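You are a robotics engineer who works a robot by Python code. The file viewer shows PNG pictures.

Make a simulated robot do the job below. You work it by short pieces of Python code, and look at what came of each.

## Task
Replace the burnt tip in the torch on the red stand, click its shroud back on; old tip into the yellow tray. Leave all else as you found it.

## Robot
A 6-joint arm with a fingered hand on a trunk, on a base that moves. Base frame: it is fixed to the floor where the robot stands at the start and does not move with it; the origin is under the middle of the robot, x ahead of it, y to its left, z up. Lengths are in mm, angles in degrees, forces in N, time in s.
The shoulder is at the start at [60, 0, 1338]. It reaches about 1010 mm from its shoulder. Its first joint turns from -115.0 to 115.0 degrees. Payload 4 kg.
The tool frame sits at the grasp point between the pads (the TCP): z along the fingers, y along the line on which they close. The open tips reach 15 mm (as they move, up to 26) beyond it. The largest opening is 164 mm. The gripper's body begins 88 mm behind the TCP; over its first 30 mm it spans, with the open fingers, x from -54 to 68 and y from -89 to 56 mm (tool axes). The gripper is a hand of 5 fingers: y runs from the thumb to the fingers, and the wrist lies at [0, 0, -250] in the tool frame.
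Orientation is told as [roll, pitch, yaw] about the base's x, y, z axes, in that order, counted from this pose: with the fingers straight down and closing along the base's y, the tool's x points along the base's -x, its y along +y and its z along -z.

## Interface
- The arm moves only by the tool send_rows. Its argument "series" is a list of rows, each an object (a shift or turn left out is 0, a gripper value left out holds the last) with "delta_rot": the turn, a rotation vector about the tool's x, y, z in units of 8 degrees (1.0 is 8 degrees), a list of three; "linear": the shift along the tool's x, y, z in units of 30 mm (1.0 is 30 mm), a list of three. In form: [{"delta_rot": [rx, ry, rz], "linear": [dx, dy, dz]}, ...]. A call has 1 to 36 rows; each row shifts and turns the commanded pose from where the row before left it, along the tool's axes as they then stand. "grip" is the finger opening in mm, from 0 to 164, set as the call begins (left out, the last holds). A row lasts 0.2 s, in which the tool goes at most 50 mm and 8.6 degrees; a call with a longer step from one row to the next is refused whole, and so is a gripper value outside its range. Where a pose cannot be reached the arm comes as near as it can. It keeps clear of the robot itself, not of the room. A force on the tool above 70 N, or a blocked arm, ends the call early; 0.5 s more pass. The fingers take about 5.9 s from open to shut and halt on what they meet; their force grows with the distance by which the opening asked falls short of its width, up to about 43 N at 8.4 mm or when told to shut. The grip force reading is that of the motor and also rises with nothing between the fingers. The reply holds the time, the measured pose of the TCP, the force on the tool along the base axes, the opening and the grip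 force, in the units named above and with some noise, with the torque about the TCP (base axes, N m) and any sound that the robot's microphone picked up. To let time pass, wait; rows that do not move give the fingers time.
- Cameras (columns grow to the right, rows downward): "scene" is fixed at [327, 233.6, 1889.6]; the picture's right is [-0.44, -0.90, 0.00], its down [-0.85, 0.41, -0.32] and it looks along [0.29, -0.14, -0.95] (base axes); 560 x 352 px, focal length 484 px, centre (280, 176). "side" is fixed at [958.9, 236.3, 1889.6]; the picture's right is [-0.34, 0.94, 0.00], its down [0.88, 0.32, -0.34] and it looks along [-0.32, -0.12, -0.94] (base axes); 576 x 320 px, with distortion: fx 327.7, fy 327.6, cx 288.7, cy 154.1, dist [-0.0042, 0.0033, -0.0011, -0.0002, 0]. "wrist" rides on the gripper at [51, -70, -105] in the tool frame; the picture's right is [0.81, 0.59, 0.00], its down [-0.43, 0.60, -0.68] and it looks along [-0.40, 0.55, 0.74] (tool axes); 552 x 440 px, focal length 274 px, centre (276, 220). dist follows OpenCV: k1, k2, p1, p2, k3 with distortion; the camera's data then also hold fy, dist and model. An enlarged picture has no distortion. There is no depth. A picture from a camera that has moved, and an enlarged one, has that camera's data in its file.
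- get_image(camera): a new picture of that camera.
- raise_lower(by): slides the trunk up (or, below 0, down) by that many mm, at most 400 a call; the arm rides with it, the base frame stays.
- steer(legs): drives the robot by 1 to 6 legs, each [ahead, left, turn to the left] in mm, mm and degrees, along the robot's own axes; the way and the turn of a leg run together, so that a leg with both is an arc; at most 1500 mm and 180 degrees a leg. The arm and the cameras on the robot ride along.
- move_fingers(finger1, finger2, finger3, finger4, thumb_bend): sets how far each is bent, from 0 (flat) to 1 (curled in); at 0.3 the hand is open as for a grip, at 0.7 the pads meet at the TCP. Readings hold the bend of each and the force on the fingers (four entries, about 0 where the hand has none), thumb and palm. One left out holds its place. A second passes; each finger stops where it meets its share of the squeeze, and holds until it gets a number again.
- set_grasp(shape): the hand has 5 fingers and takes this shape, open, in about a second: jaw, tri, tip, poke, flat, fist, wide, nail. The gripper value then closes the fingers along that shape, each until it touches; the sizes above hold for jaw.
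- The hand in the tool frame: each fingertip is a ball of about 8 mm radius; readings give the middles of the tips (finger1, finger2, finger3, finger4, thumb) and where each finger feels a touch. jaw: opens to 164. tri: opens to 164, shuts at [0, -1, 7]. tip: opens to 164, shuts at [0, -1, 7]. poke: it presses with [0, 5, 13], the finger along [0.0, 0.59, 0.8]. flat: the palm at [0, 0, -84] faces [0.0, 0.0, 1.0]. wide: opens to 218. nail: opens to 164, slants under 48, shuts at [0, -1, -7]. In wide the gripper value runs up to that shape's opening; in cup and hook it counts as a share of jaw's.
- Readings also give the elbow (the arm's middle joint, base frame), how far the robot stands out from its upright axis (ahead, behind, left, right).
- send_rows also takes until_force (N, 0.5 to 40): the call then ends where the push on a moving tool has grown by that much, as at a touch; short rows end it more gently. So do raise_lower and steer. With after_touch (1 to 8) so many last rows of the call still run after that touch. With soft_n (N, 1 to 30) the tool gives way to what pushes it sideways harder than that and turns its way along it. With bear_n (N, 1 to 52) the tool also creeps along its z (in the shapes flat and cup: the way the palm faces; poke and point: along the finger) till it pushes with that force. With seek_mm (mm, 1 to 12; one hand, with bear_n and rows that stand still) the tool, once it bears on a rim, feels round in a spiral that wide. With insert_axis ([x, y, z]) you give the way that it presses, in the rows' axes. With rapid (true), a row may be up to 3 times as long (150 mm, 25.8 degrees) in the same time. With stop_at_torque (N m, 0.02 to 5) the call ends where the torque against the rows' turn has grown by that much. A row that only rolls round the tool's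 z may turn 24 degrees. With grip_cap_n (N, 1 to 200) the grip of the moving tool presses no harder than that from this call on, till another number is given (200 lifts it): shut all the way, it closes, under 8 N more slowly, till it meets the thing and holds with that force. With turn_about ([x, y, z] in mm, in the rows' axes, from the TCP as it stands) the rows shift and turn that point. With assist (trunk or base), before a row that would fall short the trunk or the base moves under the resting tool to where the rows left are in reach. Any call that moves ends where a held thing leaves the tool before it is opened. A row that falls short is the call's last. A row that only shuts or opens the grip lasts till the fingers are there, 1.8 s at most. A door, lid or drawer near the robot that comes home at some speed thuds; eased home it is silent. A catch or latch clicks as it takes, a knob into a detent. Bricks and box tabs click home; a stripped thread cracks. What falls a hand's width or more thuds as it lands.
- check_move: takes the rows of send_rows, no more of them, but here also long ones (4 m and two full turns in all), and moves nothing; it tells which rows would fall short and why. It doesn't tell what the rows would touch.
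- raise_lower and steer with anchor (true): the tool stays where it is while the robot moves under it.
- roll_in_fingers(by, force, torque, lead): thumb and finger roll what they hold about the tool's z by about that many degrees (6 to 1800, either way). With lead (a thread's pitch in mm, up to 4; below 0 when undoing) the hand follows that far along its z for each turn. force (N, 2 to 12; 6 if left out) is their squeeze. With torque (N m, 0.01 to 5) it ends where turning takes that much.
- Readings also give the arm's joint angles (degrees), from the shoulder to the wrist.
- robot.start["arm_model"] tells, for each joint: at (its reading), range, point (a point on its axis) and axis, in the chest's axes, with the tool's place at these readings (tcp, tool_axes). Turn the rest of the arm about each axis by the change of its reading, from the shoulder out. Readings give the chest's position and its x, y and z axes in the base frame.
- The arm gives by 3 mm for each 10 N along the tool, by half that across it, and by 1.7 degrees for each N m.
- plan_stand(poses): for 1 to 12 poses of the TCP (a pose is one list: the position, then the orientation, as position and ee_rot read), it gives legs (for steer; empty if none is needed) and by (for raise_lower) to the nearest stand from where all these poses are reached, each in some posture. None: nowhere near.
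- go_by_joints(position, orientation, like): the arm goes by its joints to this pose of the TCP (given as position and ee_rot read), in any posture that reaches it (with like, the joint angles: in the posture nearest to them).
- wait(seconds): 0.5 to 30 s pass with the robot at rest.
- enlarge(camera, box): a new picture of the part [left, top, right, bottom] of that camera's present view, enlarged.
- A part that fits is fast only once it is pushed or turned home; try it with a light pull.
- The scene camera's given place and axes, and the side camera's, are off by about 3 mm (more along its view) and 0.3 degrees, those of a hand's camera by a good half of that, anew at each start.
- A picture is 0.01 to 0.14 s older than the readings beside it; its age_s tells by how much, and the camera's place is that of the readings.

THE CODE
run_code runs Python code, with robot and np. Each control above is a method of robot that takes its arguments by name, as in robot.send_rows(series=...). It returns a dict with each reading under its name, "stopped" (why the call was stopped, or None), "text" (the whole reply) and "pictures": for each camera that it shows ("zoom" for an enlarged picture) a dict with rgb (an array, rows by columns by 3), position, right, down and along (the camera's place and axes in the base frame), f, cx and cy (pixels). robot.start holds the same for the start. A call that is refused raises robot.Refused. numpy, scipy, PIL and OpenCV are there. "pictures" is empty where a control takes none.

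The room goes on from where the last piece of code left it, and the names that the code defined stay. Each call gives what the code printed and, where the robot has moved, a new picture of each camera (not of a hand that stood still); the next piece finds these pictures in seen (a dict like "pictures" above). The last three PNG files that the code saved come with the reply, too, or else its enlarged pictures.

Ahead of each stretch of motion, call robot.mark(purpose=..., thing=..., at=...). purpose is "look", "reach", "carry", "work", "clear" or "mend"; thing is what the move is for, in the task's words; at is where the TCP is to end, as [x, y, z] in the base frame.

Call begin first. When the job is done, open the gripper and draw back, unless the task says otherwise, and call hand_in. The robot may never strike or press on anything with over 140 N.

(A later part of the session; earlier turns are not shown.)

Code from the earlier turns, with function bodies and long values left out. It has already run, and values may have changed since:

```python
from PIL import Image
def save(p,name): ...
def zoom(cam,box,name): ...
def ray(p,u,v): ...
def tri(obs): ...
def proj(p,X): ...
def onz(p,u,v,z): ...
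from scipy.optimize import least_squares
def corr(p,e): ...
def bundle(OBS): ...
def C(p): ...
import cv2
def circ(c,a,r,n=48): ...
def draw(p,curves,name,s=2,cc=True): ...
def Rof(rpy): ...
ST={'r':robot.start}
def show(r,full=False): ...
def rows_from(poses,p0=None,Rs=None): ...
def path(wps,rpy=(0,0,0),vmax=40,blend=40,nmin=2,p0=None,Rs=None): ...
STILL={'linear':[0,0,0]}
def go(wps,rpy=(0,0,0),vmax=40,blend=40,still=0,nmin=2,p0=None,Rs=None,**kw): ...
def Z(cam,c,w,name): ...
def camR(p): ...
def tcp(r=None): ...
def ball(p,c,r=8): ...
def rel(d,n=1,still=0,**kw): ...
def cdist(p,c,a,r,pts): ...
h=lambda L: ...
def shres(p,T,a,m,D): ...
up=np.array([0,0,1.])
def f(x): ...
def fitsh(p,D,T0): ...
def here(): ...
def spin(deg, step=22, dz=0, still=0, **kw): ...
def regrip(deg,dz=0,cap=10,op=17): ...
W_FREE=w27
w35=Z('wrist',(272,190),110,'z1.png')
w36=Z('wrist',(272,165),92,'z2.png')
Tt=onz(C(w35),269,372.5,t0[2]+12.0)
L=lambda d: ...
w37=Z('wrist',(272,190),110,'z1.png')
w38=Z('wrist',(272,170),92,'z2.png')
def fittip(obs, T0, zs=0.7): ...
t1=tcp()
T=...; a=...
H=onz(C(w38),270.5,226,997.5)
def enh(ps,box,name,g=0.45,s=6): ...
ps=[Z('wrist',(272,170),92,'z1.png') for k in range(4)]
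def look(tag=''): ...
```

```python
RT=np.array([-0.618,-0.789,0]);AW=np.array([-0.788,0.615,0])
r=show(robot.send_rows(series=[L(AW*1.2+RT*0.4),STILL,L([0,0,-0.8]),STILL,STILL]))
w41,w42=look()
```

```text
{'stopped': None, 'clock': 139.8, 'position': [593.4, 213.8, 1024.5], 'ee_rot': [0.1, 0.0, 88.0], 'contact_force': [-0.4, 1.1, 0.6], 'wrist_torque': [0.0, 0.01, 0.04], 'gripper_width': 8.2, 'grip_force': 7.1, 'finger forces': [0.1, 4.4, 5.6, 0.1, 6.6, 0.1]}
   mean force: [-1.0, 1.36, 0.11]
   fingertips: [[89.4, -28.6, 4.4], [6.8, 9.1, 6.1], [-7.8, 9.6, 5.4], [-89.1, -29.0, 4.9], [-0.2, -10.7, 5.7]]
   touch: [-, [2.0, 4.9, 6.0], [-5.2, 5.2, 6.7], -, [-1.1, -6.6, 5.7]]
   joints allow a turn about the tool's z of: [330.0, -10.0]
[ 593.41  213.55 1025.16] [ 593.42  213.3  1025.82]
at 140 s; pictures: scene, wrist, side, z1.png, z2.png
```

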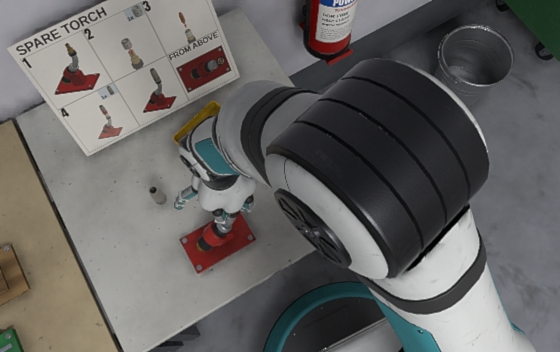

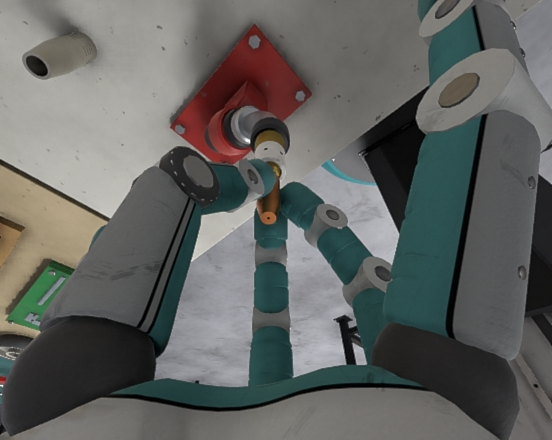

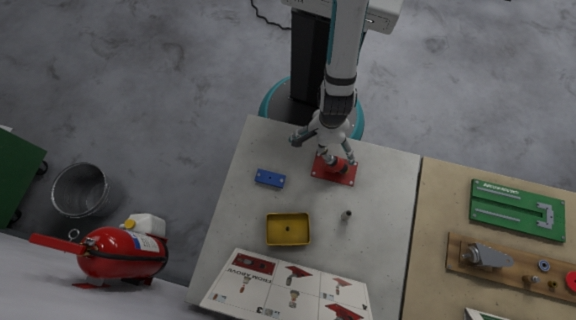

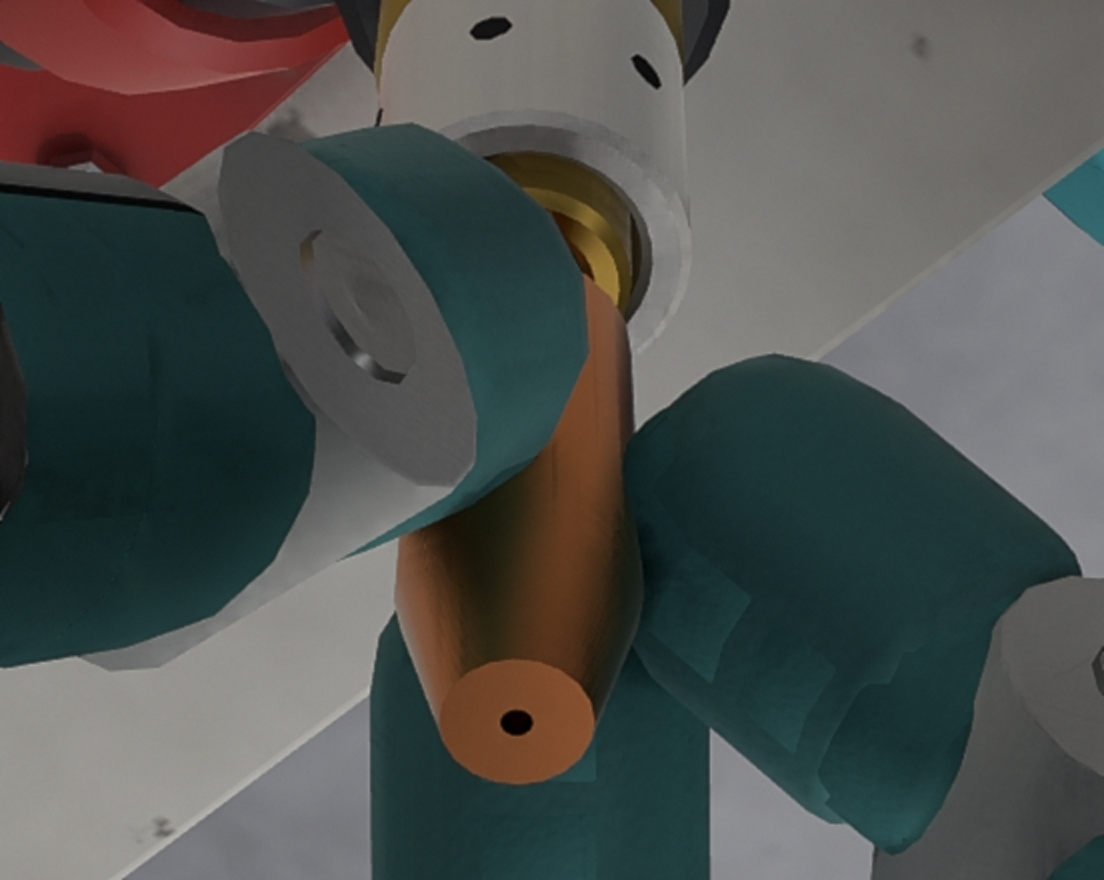

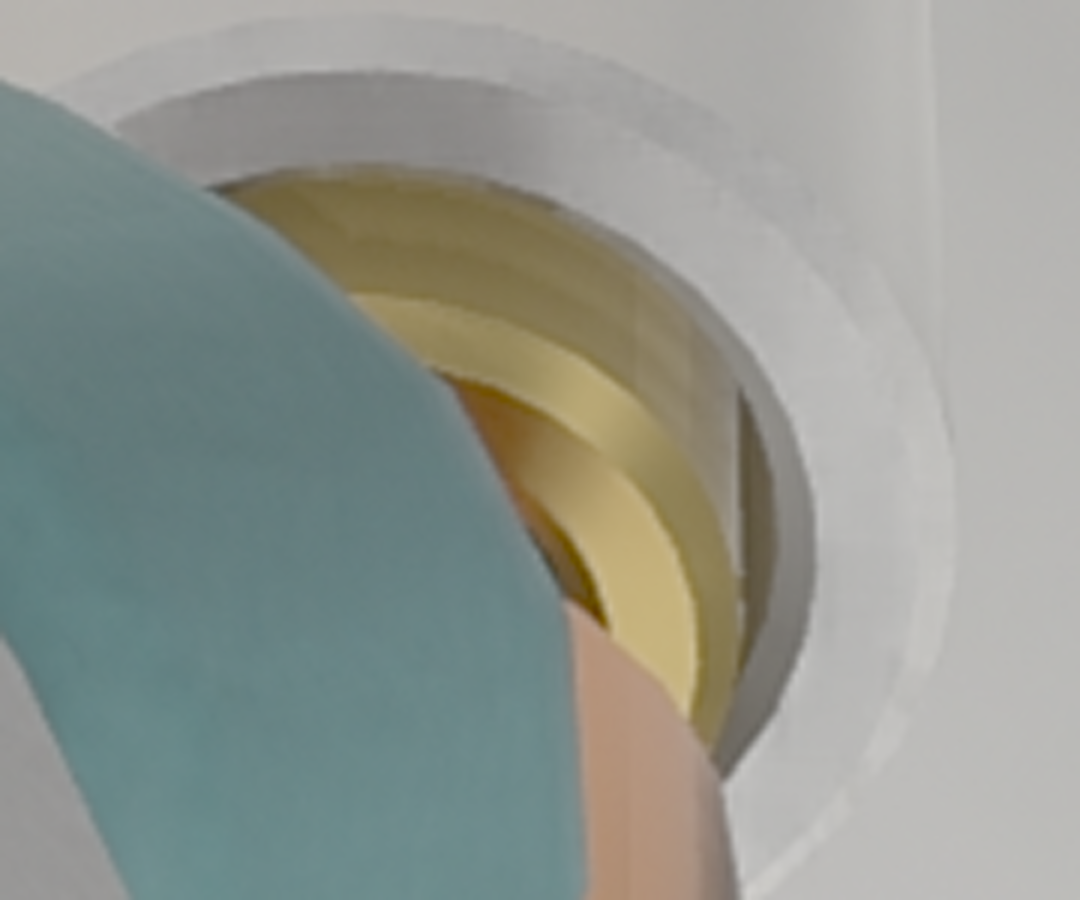

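```python
robot.mark(purpose='mend',thing='spare tip',at=[591.8,216.1,1025])
r=show(robot.send_rows(series=[L([-0.75,1.2,-0.1])]*2+[STILL]*3))
w43,w44=look()
```

```text
{'stopped': None, 'clock': 140.9, 'position': [592.5, 217.0, 1025.9], 'ee_rot': [0.1, 0.0, 88.0], 'contact_force': [0.8, -0.8, -0.6], 'wrist_torque': [-0.02, -0.02, 0.02], 'gripper_width': 9.8, 'grip_force': 7.0, 'finger forces': [0.0, 4.1, 3.5, 0.0, 6.0, 0.0]}
   mean force: [0.21, -1.09, -0.29]
   fingertips: [[89.4, -28.6, 4.4], [6.8, 9.1, 6.1], [-8.1, 11.2, 6.1], [-89.1, -29.0, 4.9], [-0.2, -10.7, 5.7]]
   touch: [-, [2.7, 4.3, 5.3], [-4.8, 4.9, 5.9], -, [-0.2, -5.5, 5.6]]
   joints allow a turn about the tool's z of: [330.0, -10.0]
[ 592.61  216.35 1025.11] [ 592.72  215.7  1024.32]
at 141 s; pictures: scene, wrist, side, z1.png, z2.png
```

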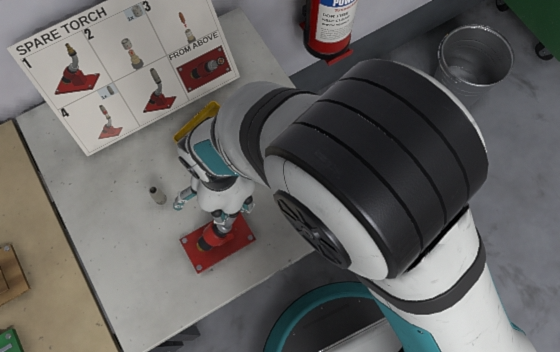

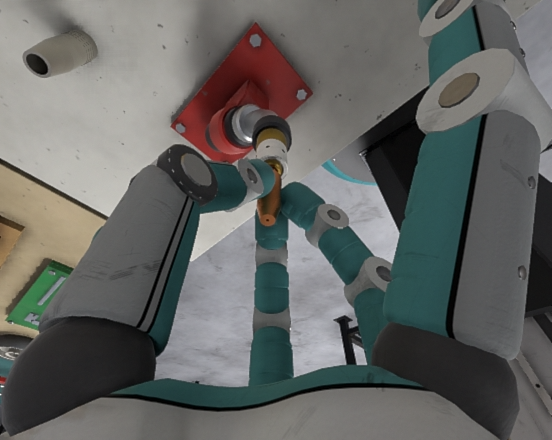

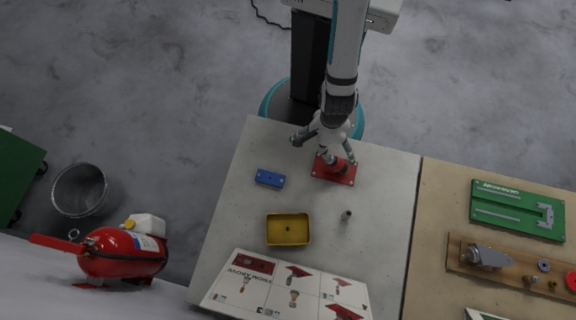

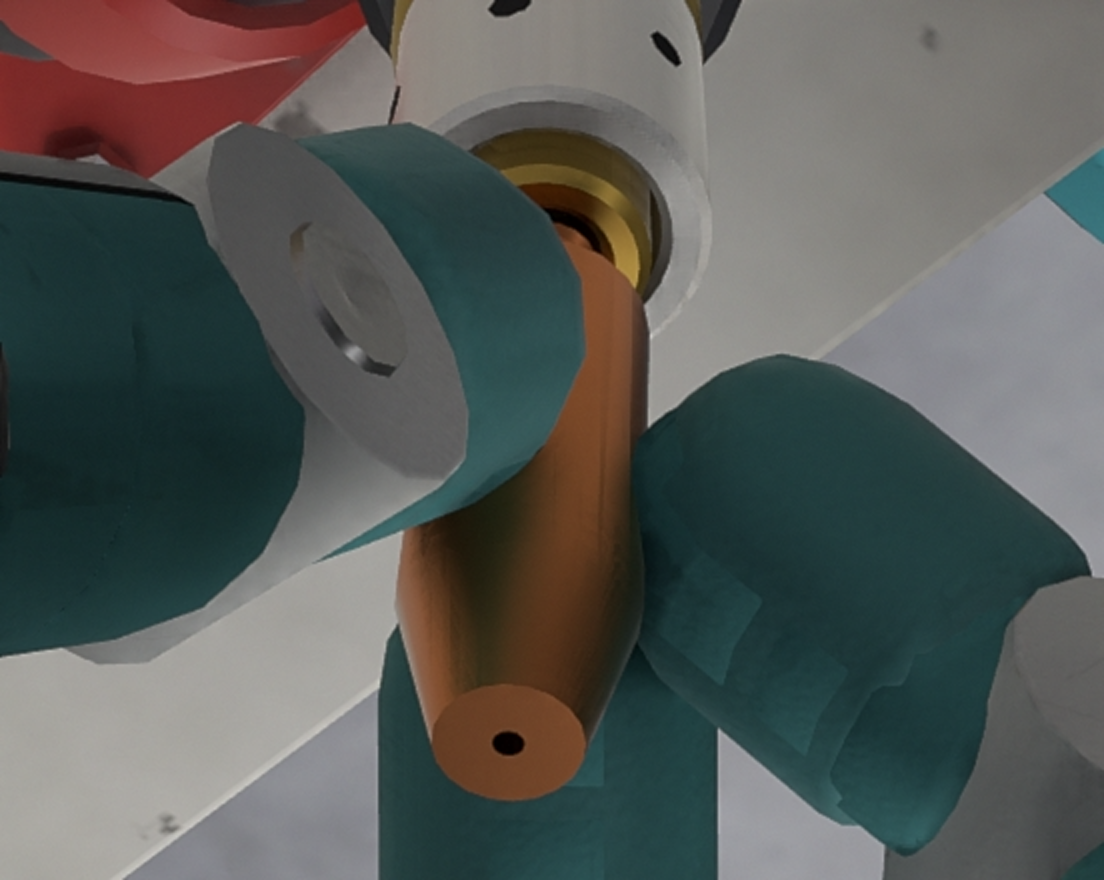

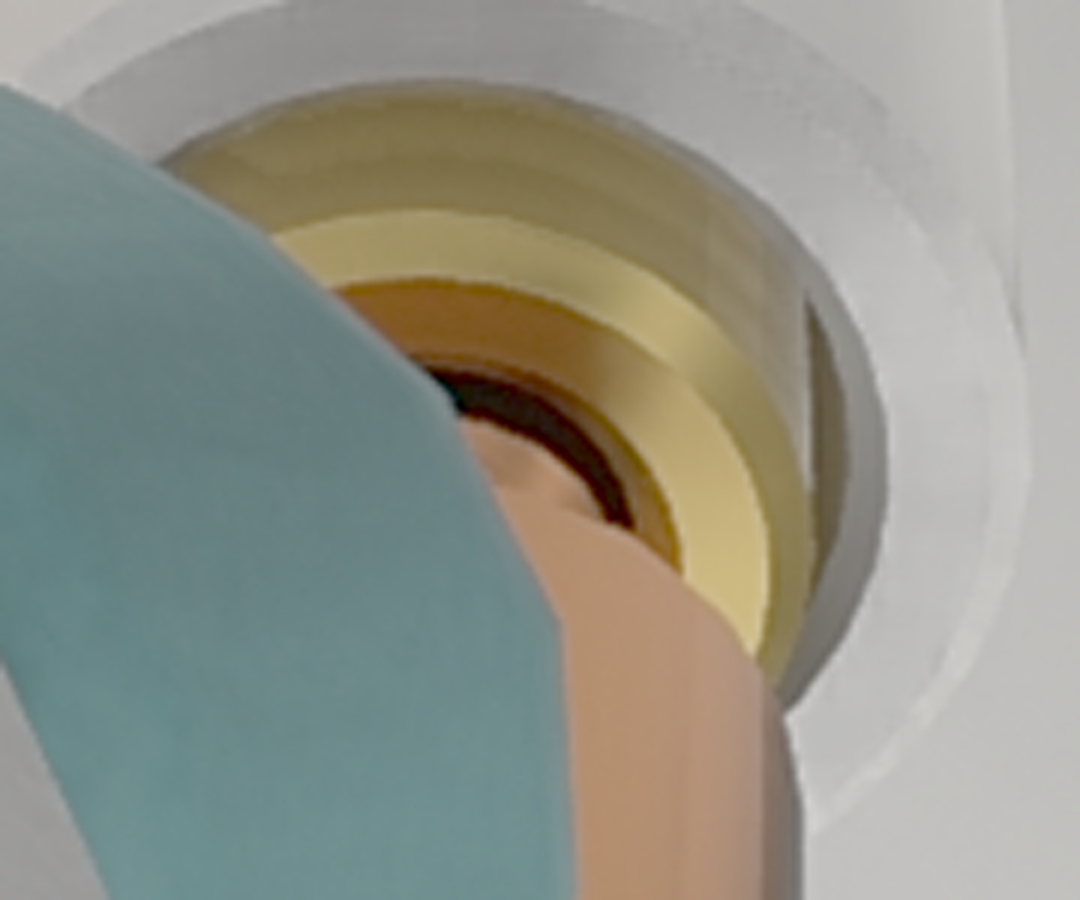

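```python
robot.mark(purpose='work',thing='spare tip',at=[591.8,215.8,1023])
r=show(robot.send_rows(series=[L([-0.15,-0.4,-0.4])]*2+[L([0,0,-0.4])]*2+[STILL]*3))
w45,w46=look()
```

```text
{'stopped': None, 'clock': 142.4, 'position': [590.6, 216.2, 1023.3], 'ee_rot': [0.0, 0.0, 88.0], 'contact_force': [2.8, -2.4, 1.6], 'wrist_torque': [0.01, -0.03, -0.01], 'gripper_width': 9.4, 'grip_force': 9.8, 'finger forces': [0.0, 4.4, 5.2, 0.0, 9.6, 0.1]}
   mean force: [2.45, -1.83, 1.54]
   fingertips: [[89.4, -28.6, 4.4], [6.8, 8.1, 6.1], [-7.1, 9.4, 6.1], [-89.1, -29.0, 4.9], [-0.2, -10.7, 5.7]]
   touch: [-, [3.2, 3.8, 5.8], [-5.4, 4.9, 5.9], -, [0.3, -6.1, 5.4]]
   joints allow a turn about the tool's z of: [330.0, -10.0]
[ 590.85  215.2  1023.75] [ 591.1  214.2 1024.2]
at 142 s; pictures: scene, wrist, side, z1.png, z2.png
```

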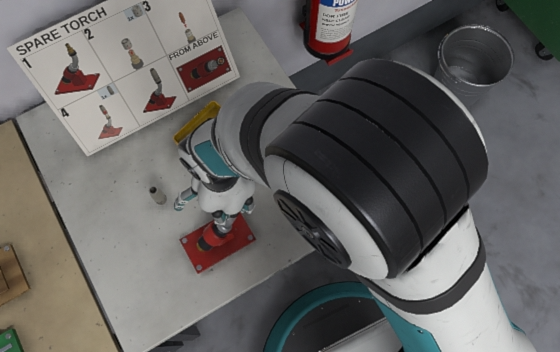

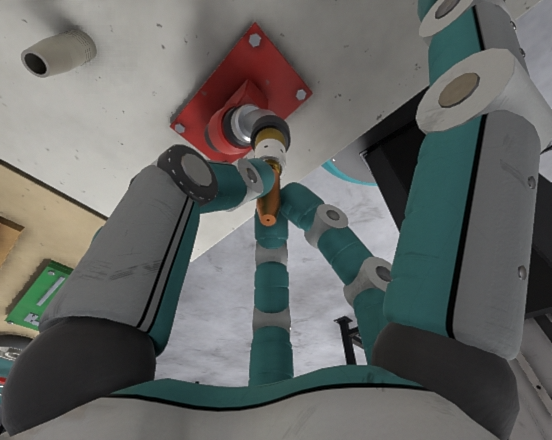

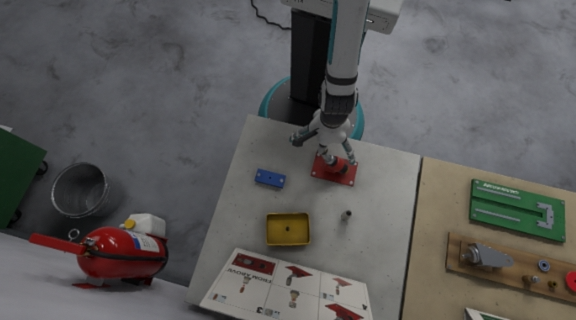

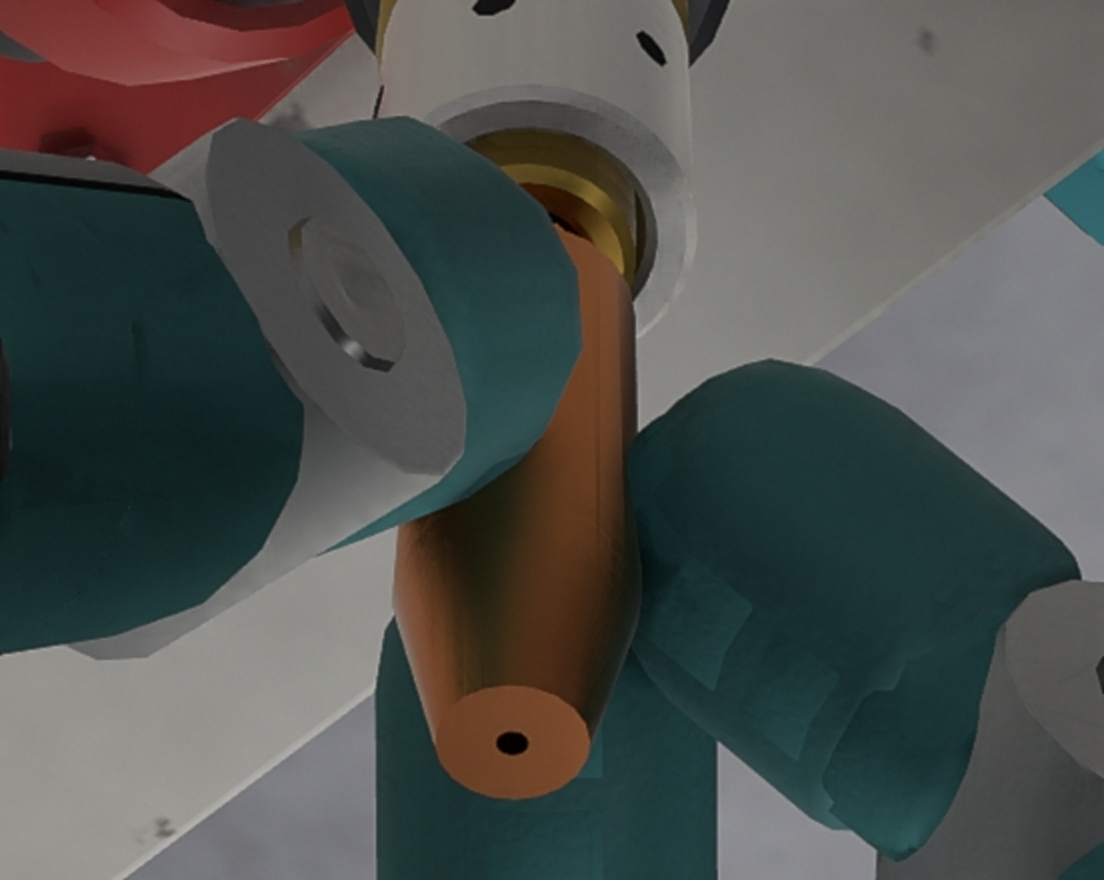

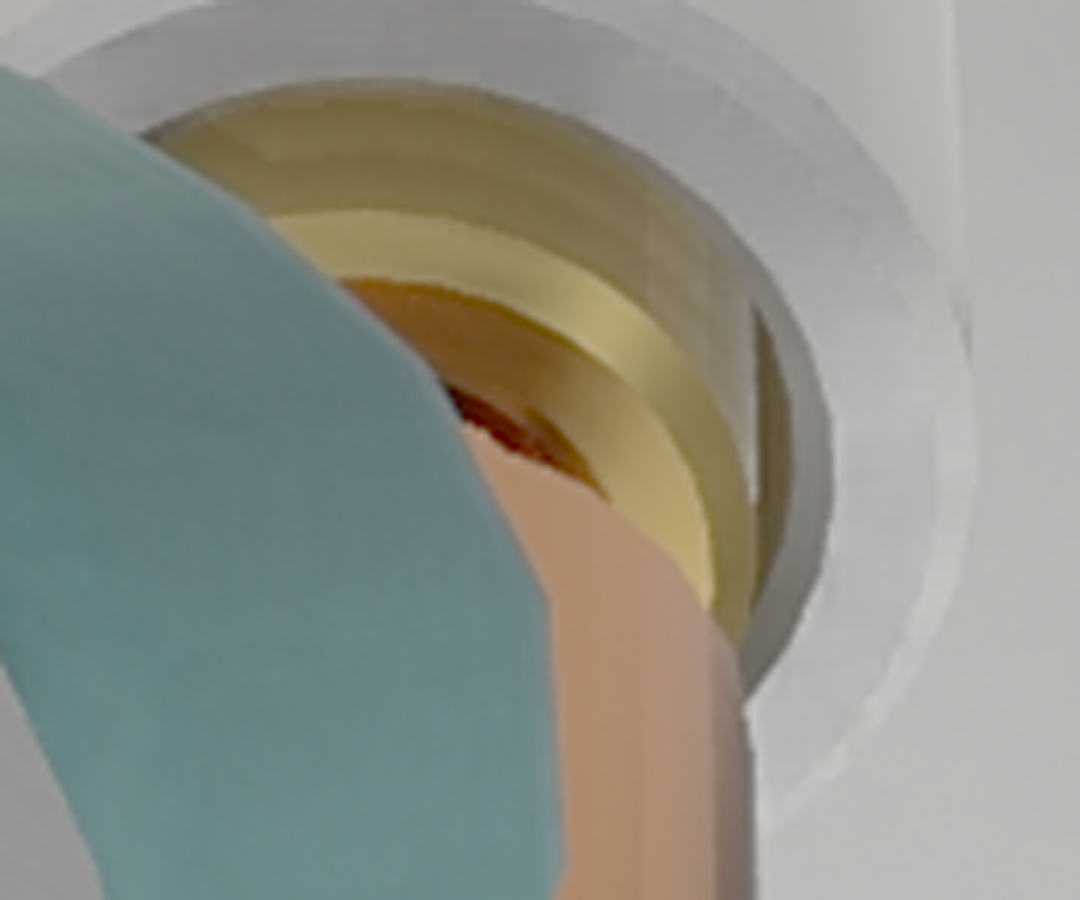

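```python
r=show(robot.send_rows(series=[L([0.6,-0.3,-0.5])]+[{'delta_rot':[0,0,1.5],'linear':[0,0,0.05/30]}]*10+[STILL]*3,stop_at_torque=0.08))
w47,w48=look()
```

```text
{'stopped': None, 'clock': 145.4, 'position': [590.1, 215.8, 1023.8], 'ee_rot': [-0.2, -0.1, -31.7], 'contact_force': [-3.4, 4.5, 2.8], 'wrist_torque': [0.02, 0.04, -0.01], 'gripper_width': 7.4, 'grip_force': 10.1, 'finger forces': [0.0, 6.5, 6.7, 0.0, 8.8, 0.0]}
   mean force: [-3.61, 4.16, 2.55]
   fingertips: [[89.4, -28.6, 4.4], [6.8, 8.7, 7.0], [-6.8, 11.5, 5.7], [-89.1, -29.0, 4.9], [0.3, -9.7, 5.9]]
   touch: [-, [3.9, 4.4, 7.2], [-3.3, 5.8, 5.7], -, [-0.6, -4.8, 5.9]]
   joints allow a turn about the tool's z of: [210.0, -130.0]
[ 590.5   215.99 1023.77] [ 590.9   216.17 1023.75]
at 145 s; pictures: scene, wrist, side, z1.png, z2.png
```

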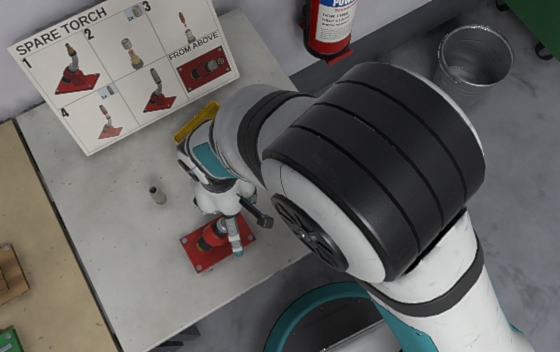

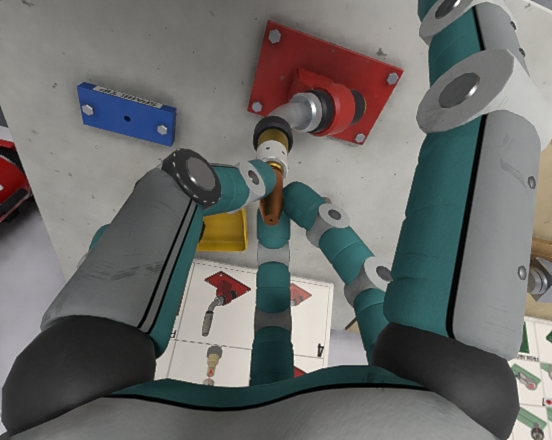

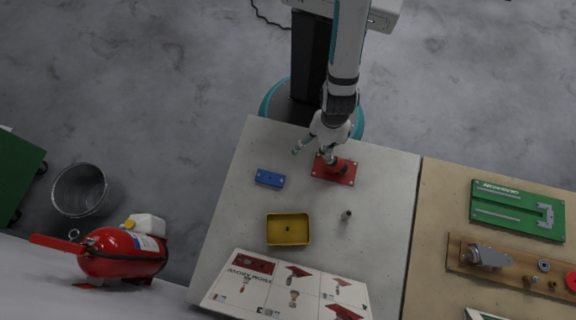

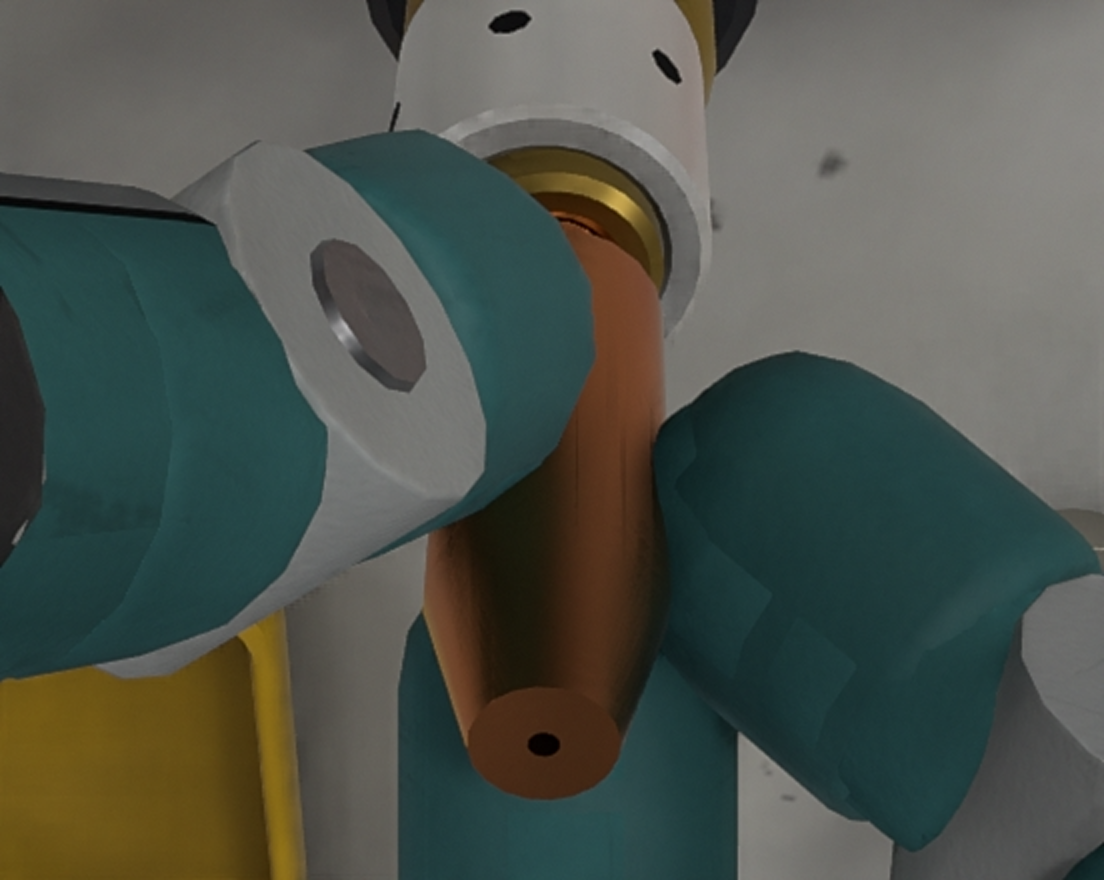

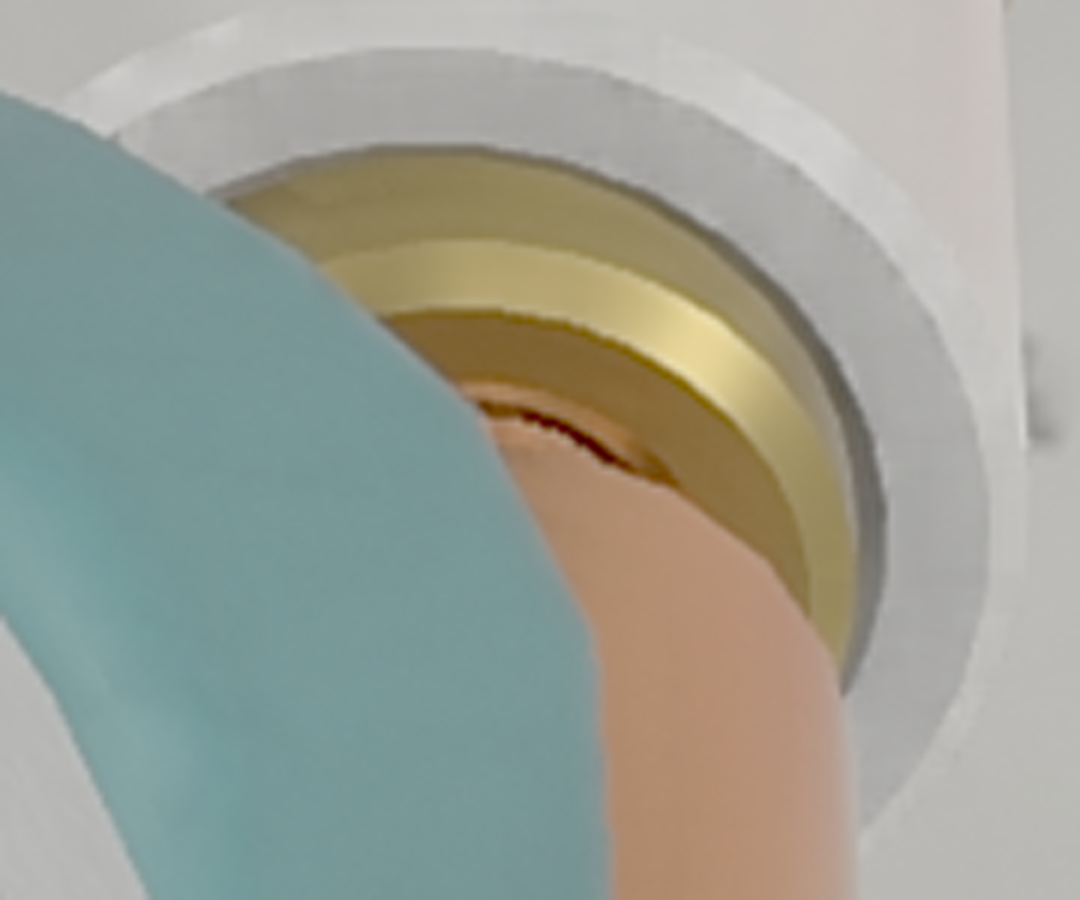

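```python
def LL(d):
    R=Rof(ST['r']['ee_rot']);return {'linear':[float(v) for v in R.T@np.array(d,float)/30]}
r=show(robot.send_rows(series=[LL([-0.6,0.7,0])]+[{'delta_rot':[0,0,2.5],'linear':[0,0,0.07/30]}]*10+[STILL]*2,stop_at_torque=0.08))
print(here())
if not r['stopped']:
    r=show(robot.send_rows(series=[LL([0,0,1.3])]*2+[STILL]*3))
w49,w50=look()
```

```text
{'stopped': None, 'clock': 148.2, 'position': [592.6, 215.3, 1023.3], 'ee_rot': [-0.2, -0.2, 128.0], 'contact_force': [1.7, -1.7, 4.3], 'wrist_torque': [-0.04, -0.02, 0.0], 'gripper_width': 8.3, 'grip_force': 9.4, 'finger forces': [0.0, 5.9, 7.0, 0.0, 9.9, 0.0]}
   mean force: [1.91, -2.52, 4.59]
   fingertips: [[89.4, -28.6, 4.4], [6.4, 8.6, 5.5], [-8.9, 9.9, 5.9], [-89.1, -29.0, 4.9], [0.5, -11.3, 5.3]]
   touch: [-, [3.4, 5.0, 6.2], [-5.2, 5.0, 6.2], -, [0.0, -6.1, 6.2]]
   joints allow a turn about the tool's z of: [10.0, -330.0]
[ 592.71  215.43 1022.72]
{'stopped': None, 'clock': 149.3, 'position': [592.6, 215.6, 1023.8], 'ee_rot': [-0.1, -0.1, 128.1], 'contact_force': [1.4, -4.0, -1.2], 'wrist_torque': [-0.05, -0.03, 0.0], 'gripper_width': 8.3, 'grip_force': 10.0, 'finger forces': [0.0, 5.5, 6.4, 0.1, 8.1, 0.0]}
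   mean force: [2.02, -3.77, 0.24]
   fingertips: [[89.4, -28.6, 4.4], [6.3, 9.1, 6.7], [-8.9, 9.9, 5.9], [-89.1, -29.0, 4.9], [0.5, -11.3, 5.3]]
   touch: [-, [2.2, 4.4, 6.6], [-4.0, 5.0, 5.1], -, [-0.3, -6.0, 5.6]]
   joints allow a turn about the tool's z of: [10.0, -330.0]
[ 593.    215.73 1023.28] [ 593.4   215.85 1022.77]
at 149 s; pictures: scene, wrist, side, z1.png, z2.png
```

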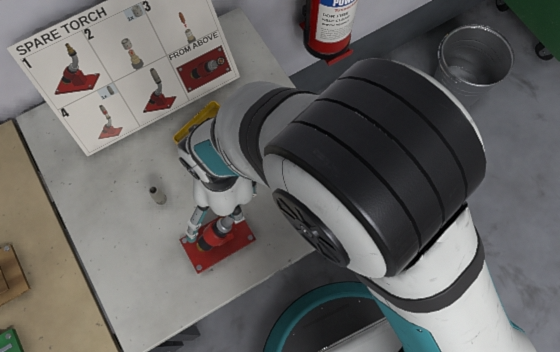

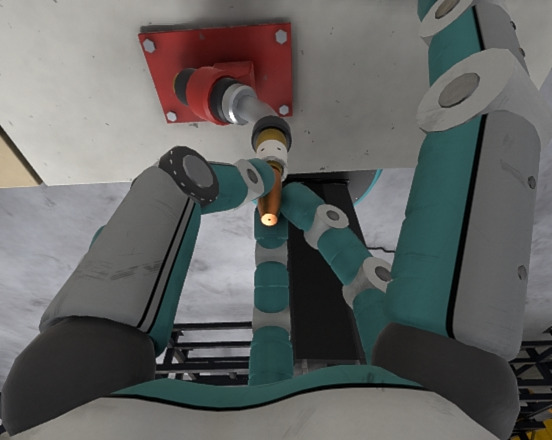

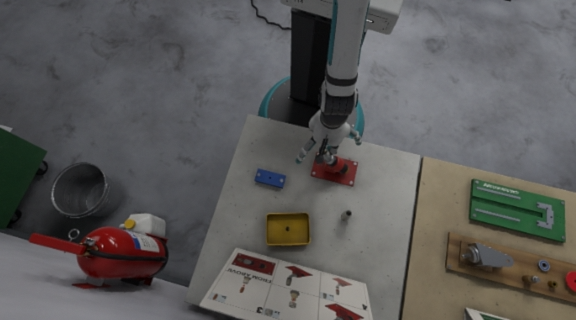

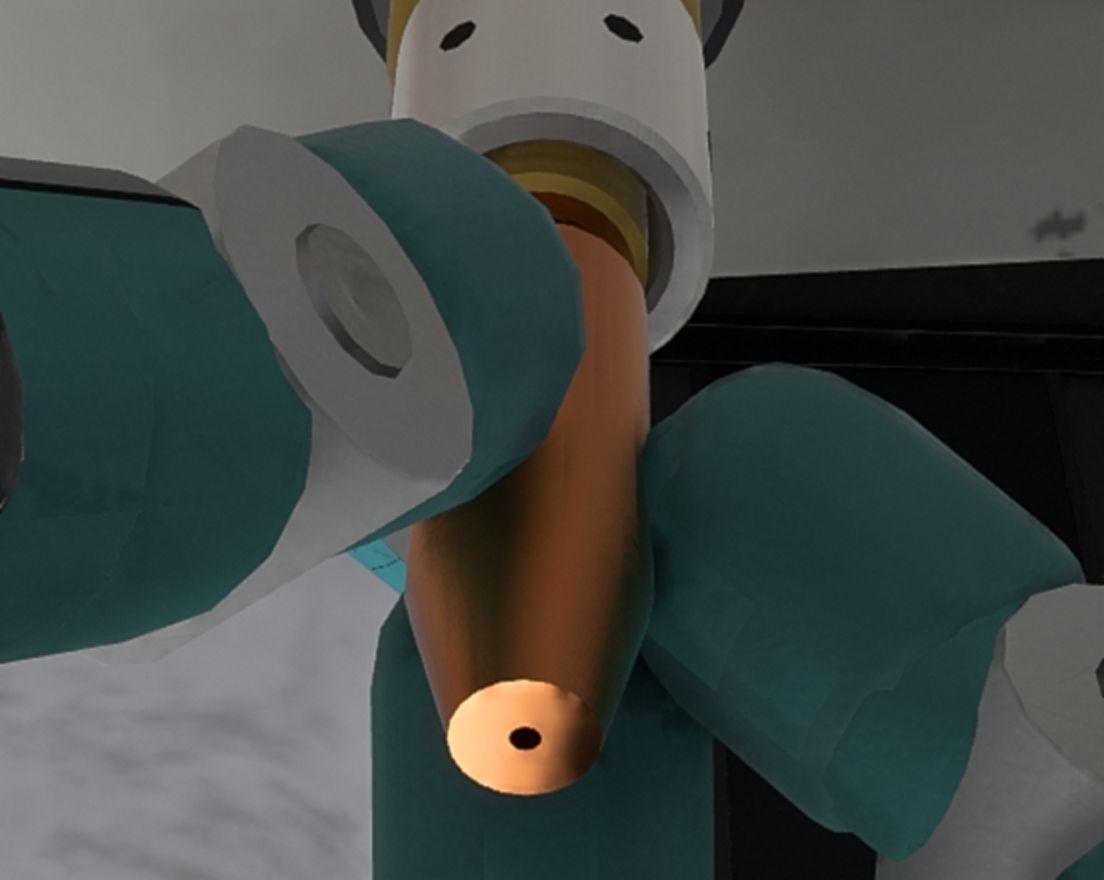

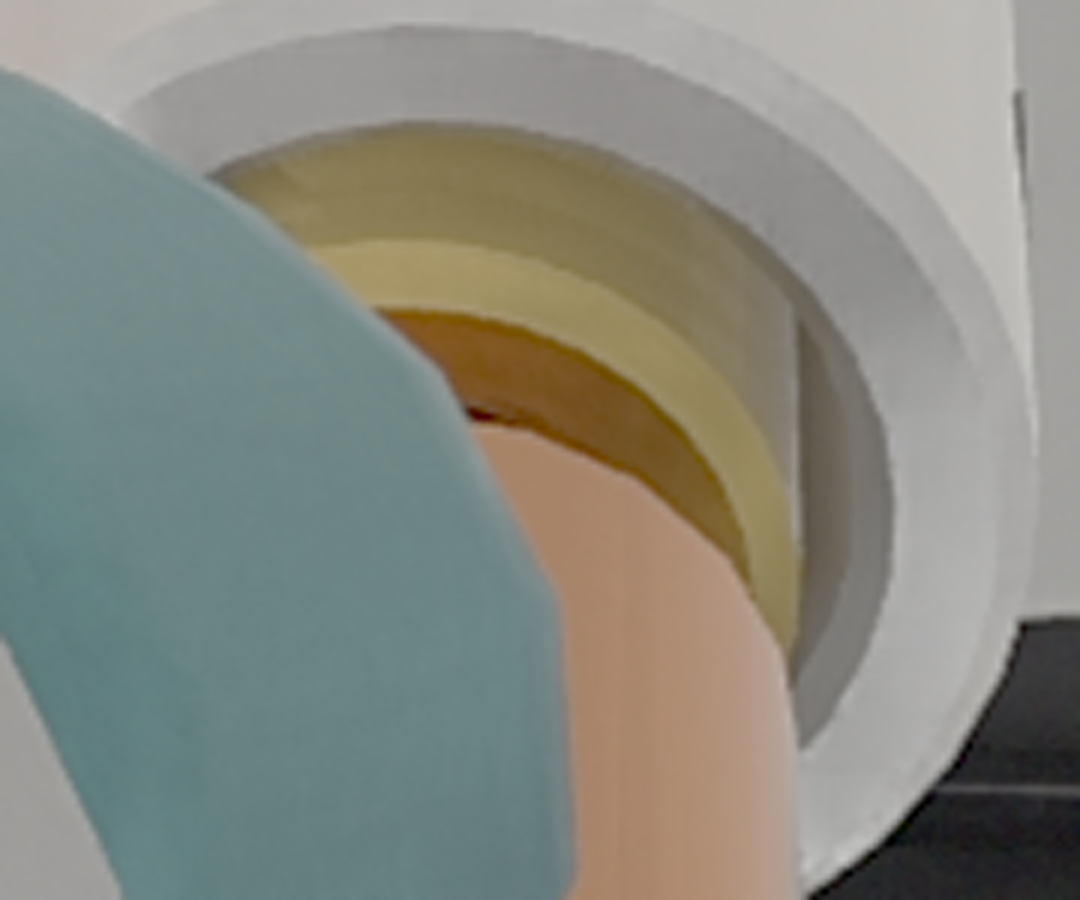

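```python
r=show(robot.send_rows(series=[LL([0,0,1.6])]+[STILL]*3))
print(here())
if r['mean force'][2]<-1.7:
    regrip(324,dz=-2.0)
    w51=Z('wrist',(272,190),110,'z3.png')
    r=spin(-324,step=23.5,dz=-1.3,still=2,stop_at_torque=0.08)
w52,w53=look()
```

```text
{'stopped': None, 'clock': 150.2, 'position': [591.8, 215.9, 1023.1], 'ee_rot': [-0.1, -0.1, 128.1], 'contact_force': [3.4, -2.0, -5.3], 'wrist_torque': [-0.01, -0.04, -0.01], 'gripper_width': 8.4, 'grip_force': 10.0, 'finger forces': [0.1, 4.5, 5.8, 0.0, 9.0, 0.1]}
   mean force: [3.47, -1.89, -4.05]
   fingertips: [[89.4, -28.6, 4.4], [6.3, 9.1, 6.7], [-7.9, 8.3, 5.6], [-89.1, -29.0, 4.9], [0.6, -11.7, 6.2]]
   touch: [-, [1.8, 5.3, 7.2], [-4.0, 5.0, 6.7], -, [-0.3, -6.0, 5.8]]
   joints allow a turn about the tool's z of: [10.0, -330.0]
[ 592.    215.78 1023.63]
open None 17.0 [ 590.82  215.9  1024.73] 156.3
shut None 7.8 7.4 [0.4, 0.19, 0.25] [0.0, 3.3, 4.5, 0.0, 7.6, 0.0] [ 591.03  216.46 1022.64] 157.8
{'stopped': None, 'clock': 161.2, 'position': [591.0, 217.6, 1020.8], 'ee_rot': [0.2, -0.1, 128.1], 'contact_force': [-1.1, 3.4, 0.2], 'wrist_torque': [0.01, -0.01, -0.01], 'gripper_width': 7.2, 'grip_force': 10.3, 'finger forces': [0.0, 4.9, 7.0, 0.1, 11.1, 0.1]}
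   mean force: [-0.99, 2.29, 1.3]
   fingertips: [[97.4, -31.9, 0.7], [5.7, 10.4, 6.5], [-6.7, 9.2, 7.2], [-89.0, -29.4, 5.2], [0.1, -10.9, 7.2]]
   touch: [-, [2.9, 5.2, 6.1], [-4.0, 5.2, 6.5], -, [0.8, -6.1, 7.2]]
   joints allow a turn about the tool's z of: [10.0, -330.0]
[ 592.33  217.41 1021.32] [ 593.67  217.21 1021.83]
at 161 s; pictures: scene, wrist, side, z3.png, z1.png, z2.png
```

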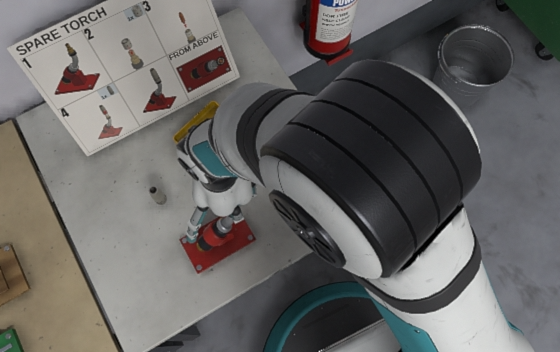

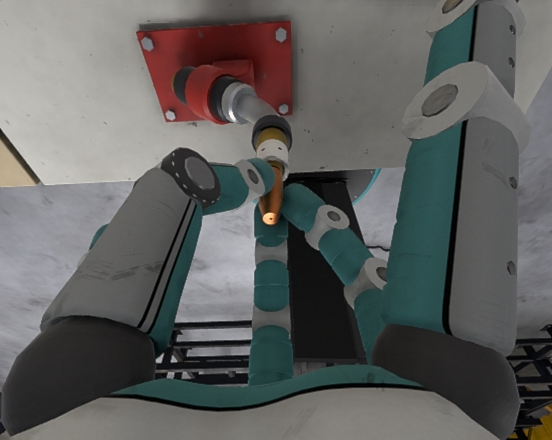

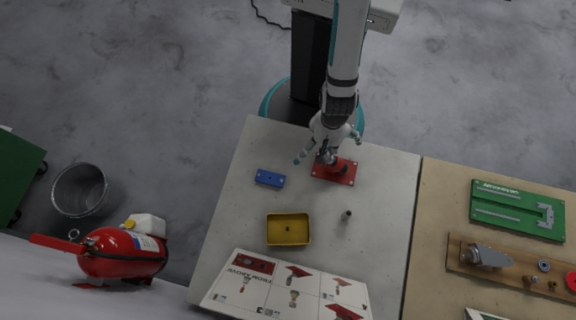

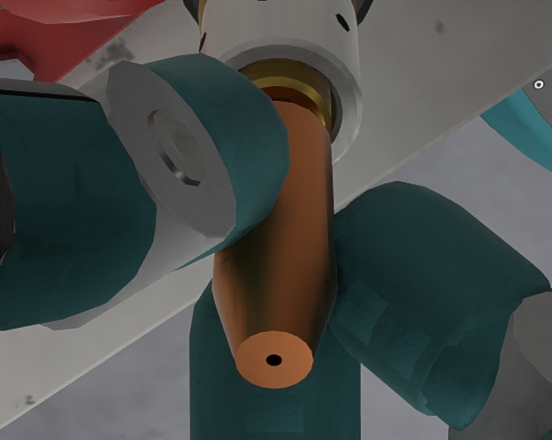

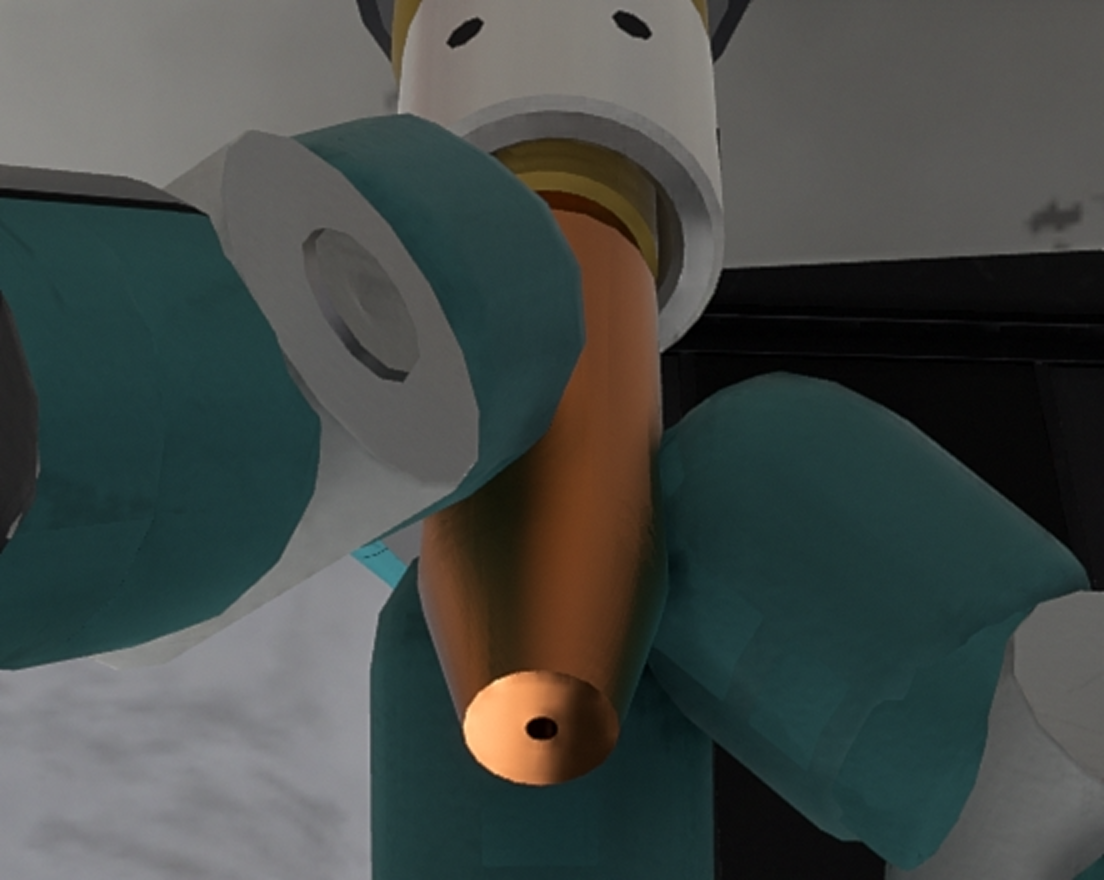

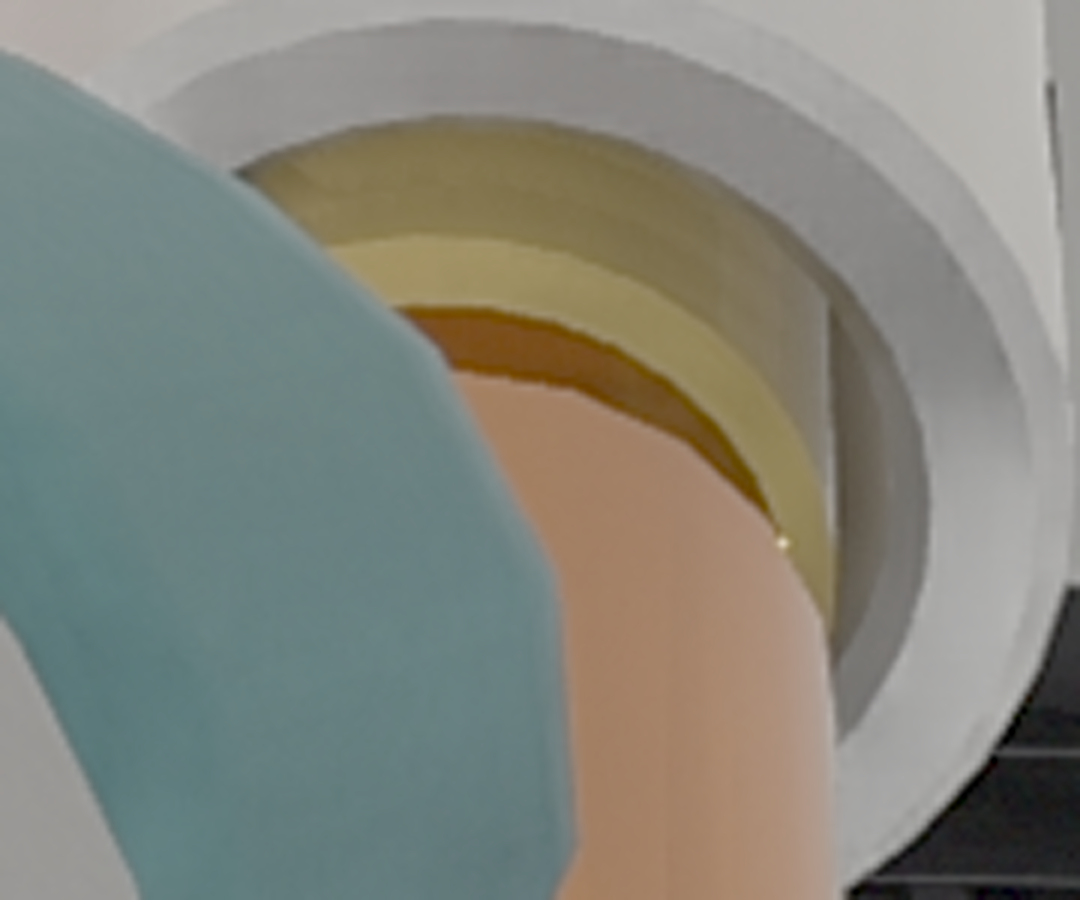

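```python
for k in range(2):
    regrip(324,dz=0)
    r=spin(-324,step=23.5 if k==0 else 18,dz=-1.15,still=2,stop_at_torque=0.06)
    if r['stopped']:break
    if k==0:
        ps=[Z('wrist',(272,170),92,'z3.png') for j in range(2)];enh(ps,(200,140,380,290),'z3.png')
w54,w55=look()
```

```text
open None 17.6 [ 590.54  216.76 1022.12] 166.3
shut None 7.5 7.1 [-0.15, -0.05, 0.25] [0.0, 3.5, 5.2, 0.0, 6.5, 0.1] [ 590.69  215.6  1022.4 ] 167.8
{'stopped': None, 'clock': 171.6, 'position': [590.9, 215.9, 1019.7], 'ee_rot': [0.3, 0.2, 128.1], 'contact_force': [1.3, -1.5, 0.4], 'wrist_torque': [-0.02, 0.01, 0.04], 'gripper_width': 8.0, 'grip_force': 10.3, 'finger forces': [0.0, 5.1, 7.3, 0.0, 9.2, 0.0]}
   mean force: [1.17, -1.14, 0.29]
   fingertips: [[89.9, -28.8, 5.5], [6.5, 7.9, 6.8], [-5.7, 10.3, 5.5], [-89.6, -29.9, 5.0], [0.2, -12.2, 6.1]]
   touch: [-, [3.1, 3.9, 7.2], [-2.3, 4.9, 6.3], -, [-0.5, -7.6, 6.4]]
   joints allow a turn about the tool's z of: [10.0, -330.0]
open None 17.2 [ 590.18  216.26 1019.64] 176.5
shut None 5.7 10.1 [0.87, -0.19, 0.23] [0.1, 6.5, 5.8, 0.0, 10.7, 0.0] [ 590.81  216.82 1019.38] 178.2
{'stopped': None, 'clock': 182.6, 'position': [590.4, 216.4, 1018.2], 'ee_rot': [0.1, 0.1, 128.0], 'contact_force': [3.3, 0.6, -0.1], 'wrist_torque': [0.01, 0.01, 0.02], 'gripper_width': 5.6, 'grip_force': 10.4, 'finger forces': [0.0, 6.6, 6.2, 0.0, 11.6, 0.1]}
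   mean force: [2.72, -0.07, 0.28]
   fingertips: [[100.9, -32.3, 0.1], [7.3, 9.7, 6.6], [-5.7, 8.6, 6.1], [-89.2, -28.7, 5.5], [0.2, -12.5, 6.6]]
   touch: [-, [4.3, 4.1, 6.2], [-2.9, 4.4, 5.6], -, [-0.1, -6.1, 6.7]]
   joints allow a turn about the tool's z of: [10.0, -330.0]
[ 590.82  216.59 1018.07] [ 591.23  216.79 1017.93]
at 183 s; pictures: scene, wrist, side, z3.png, z1.png, z2.png
```

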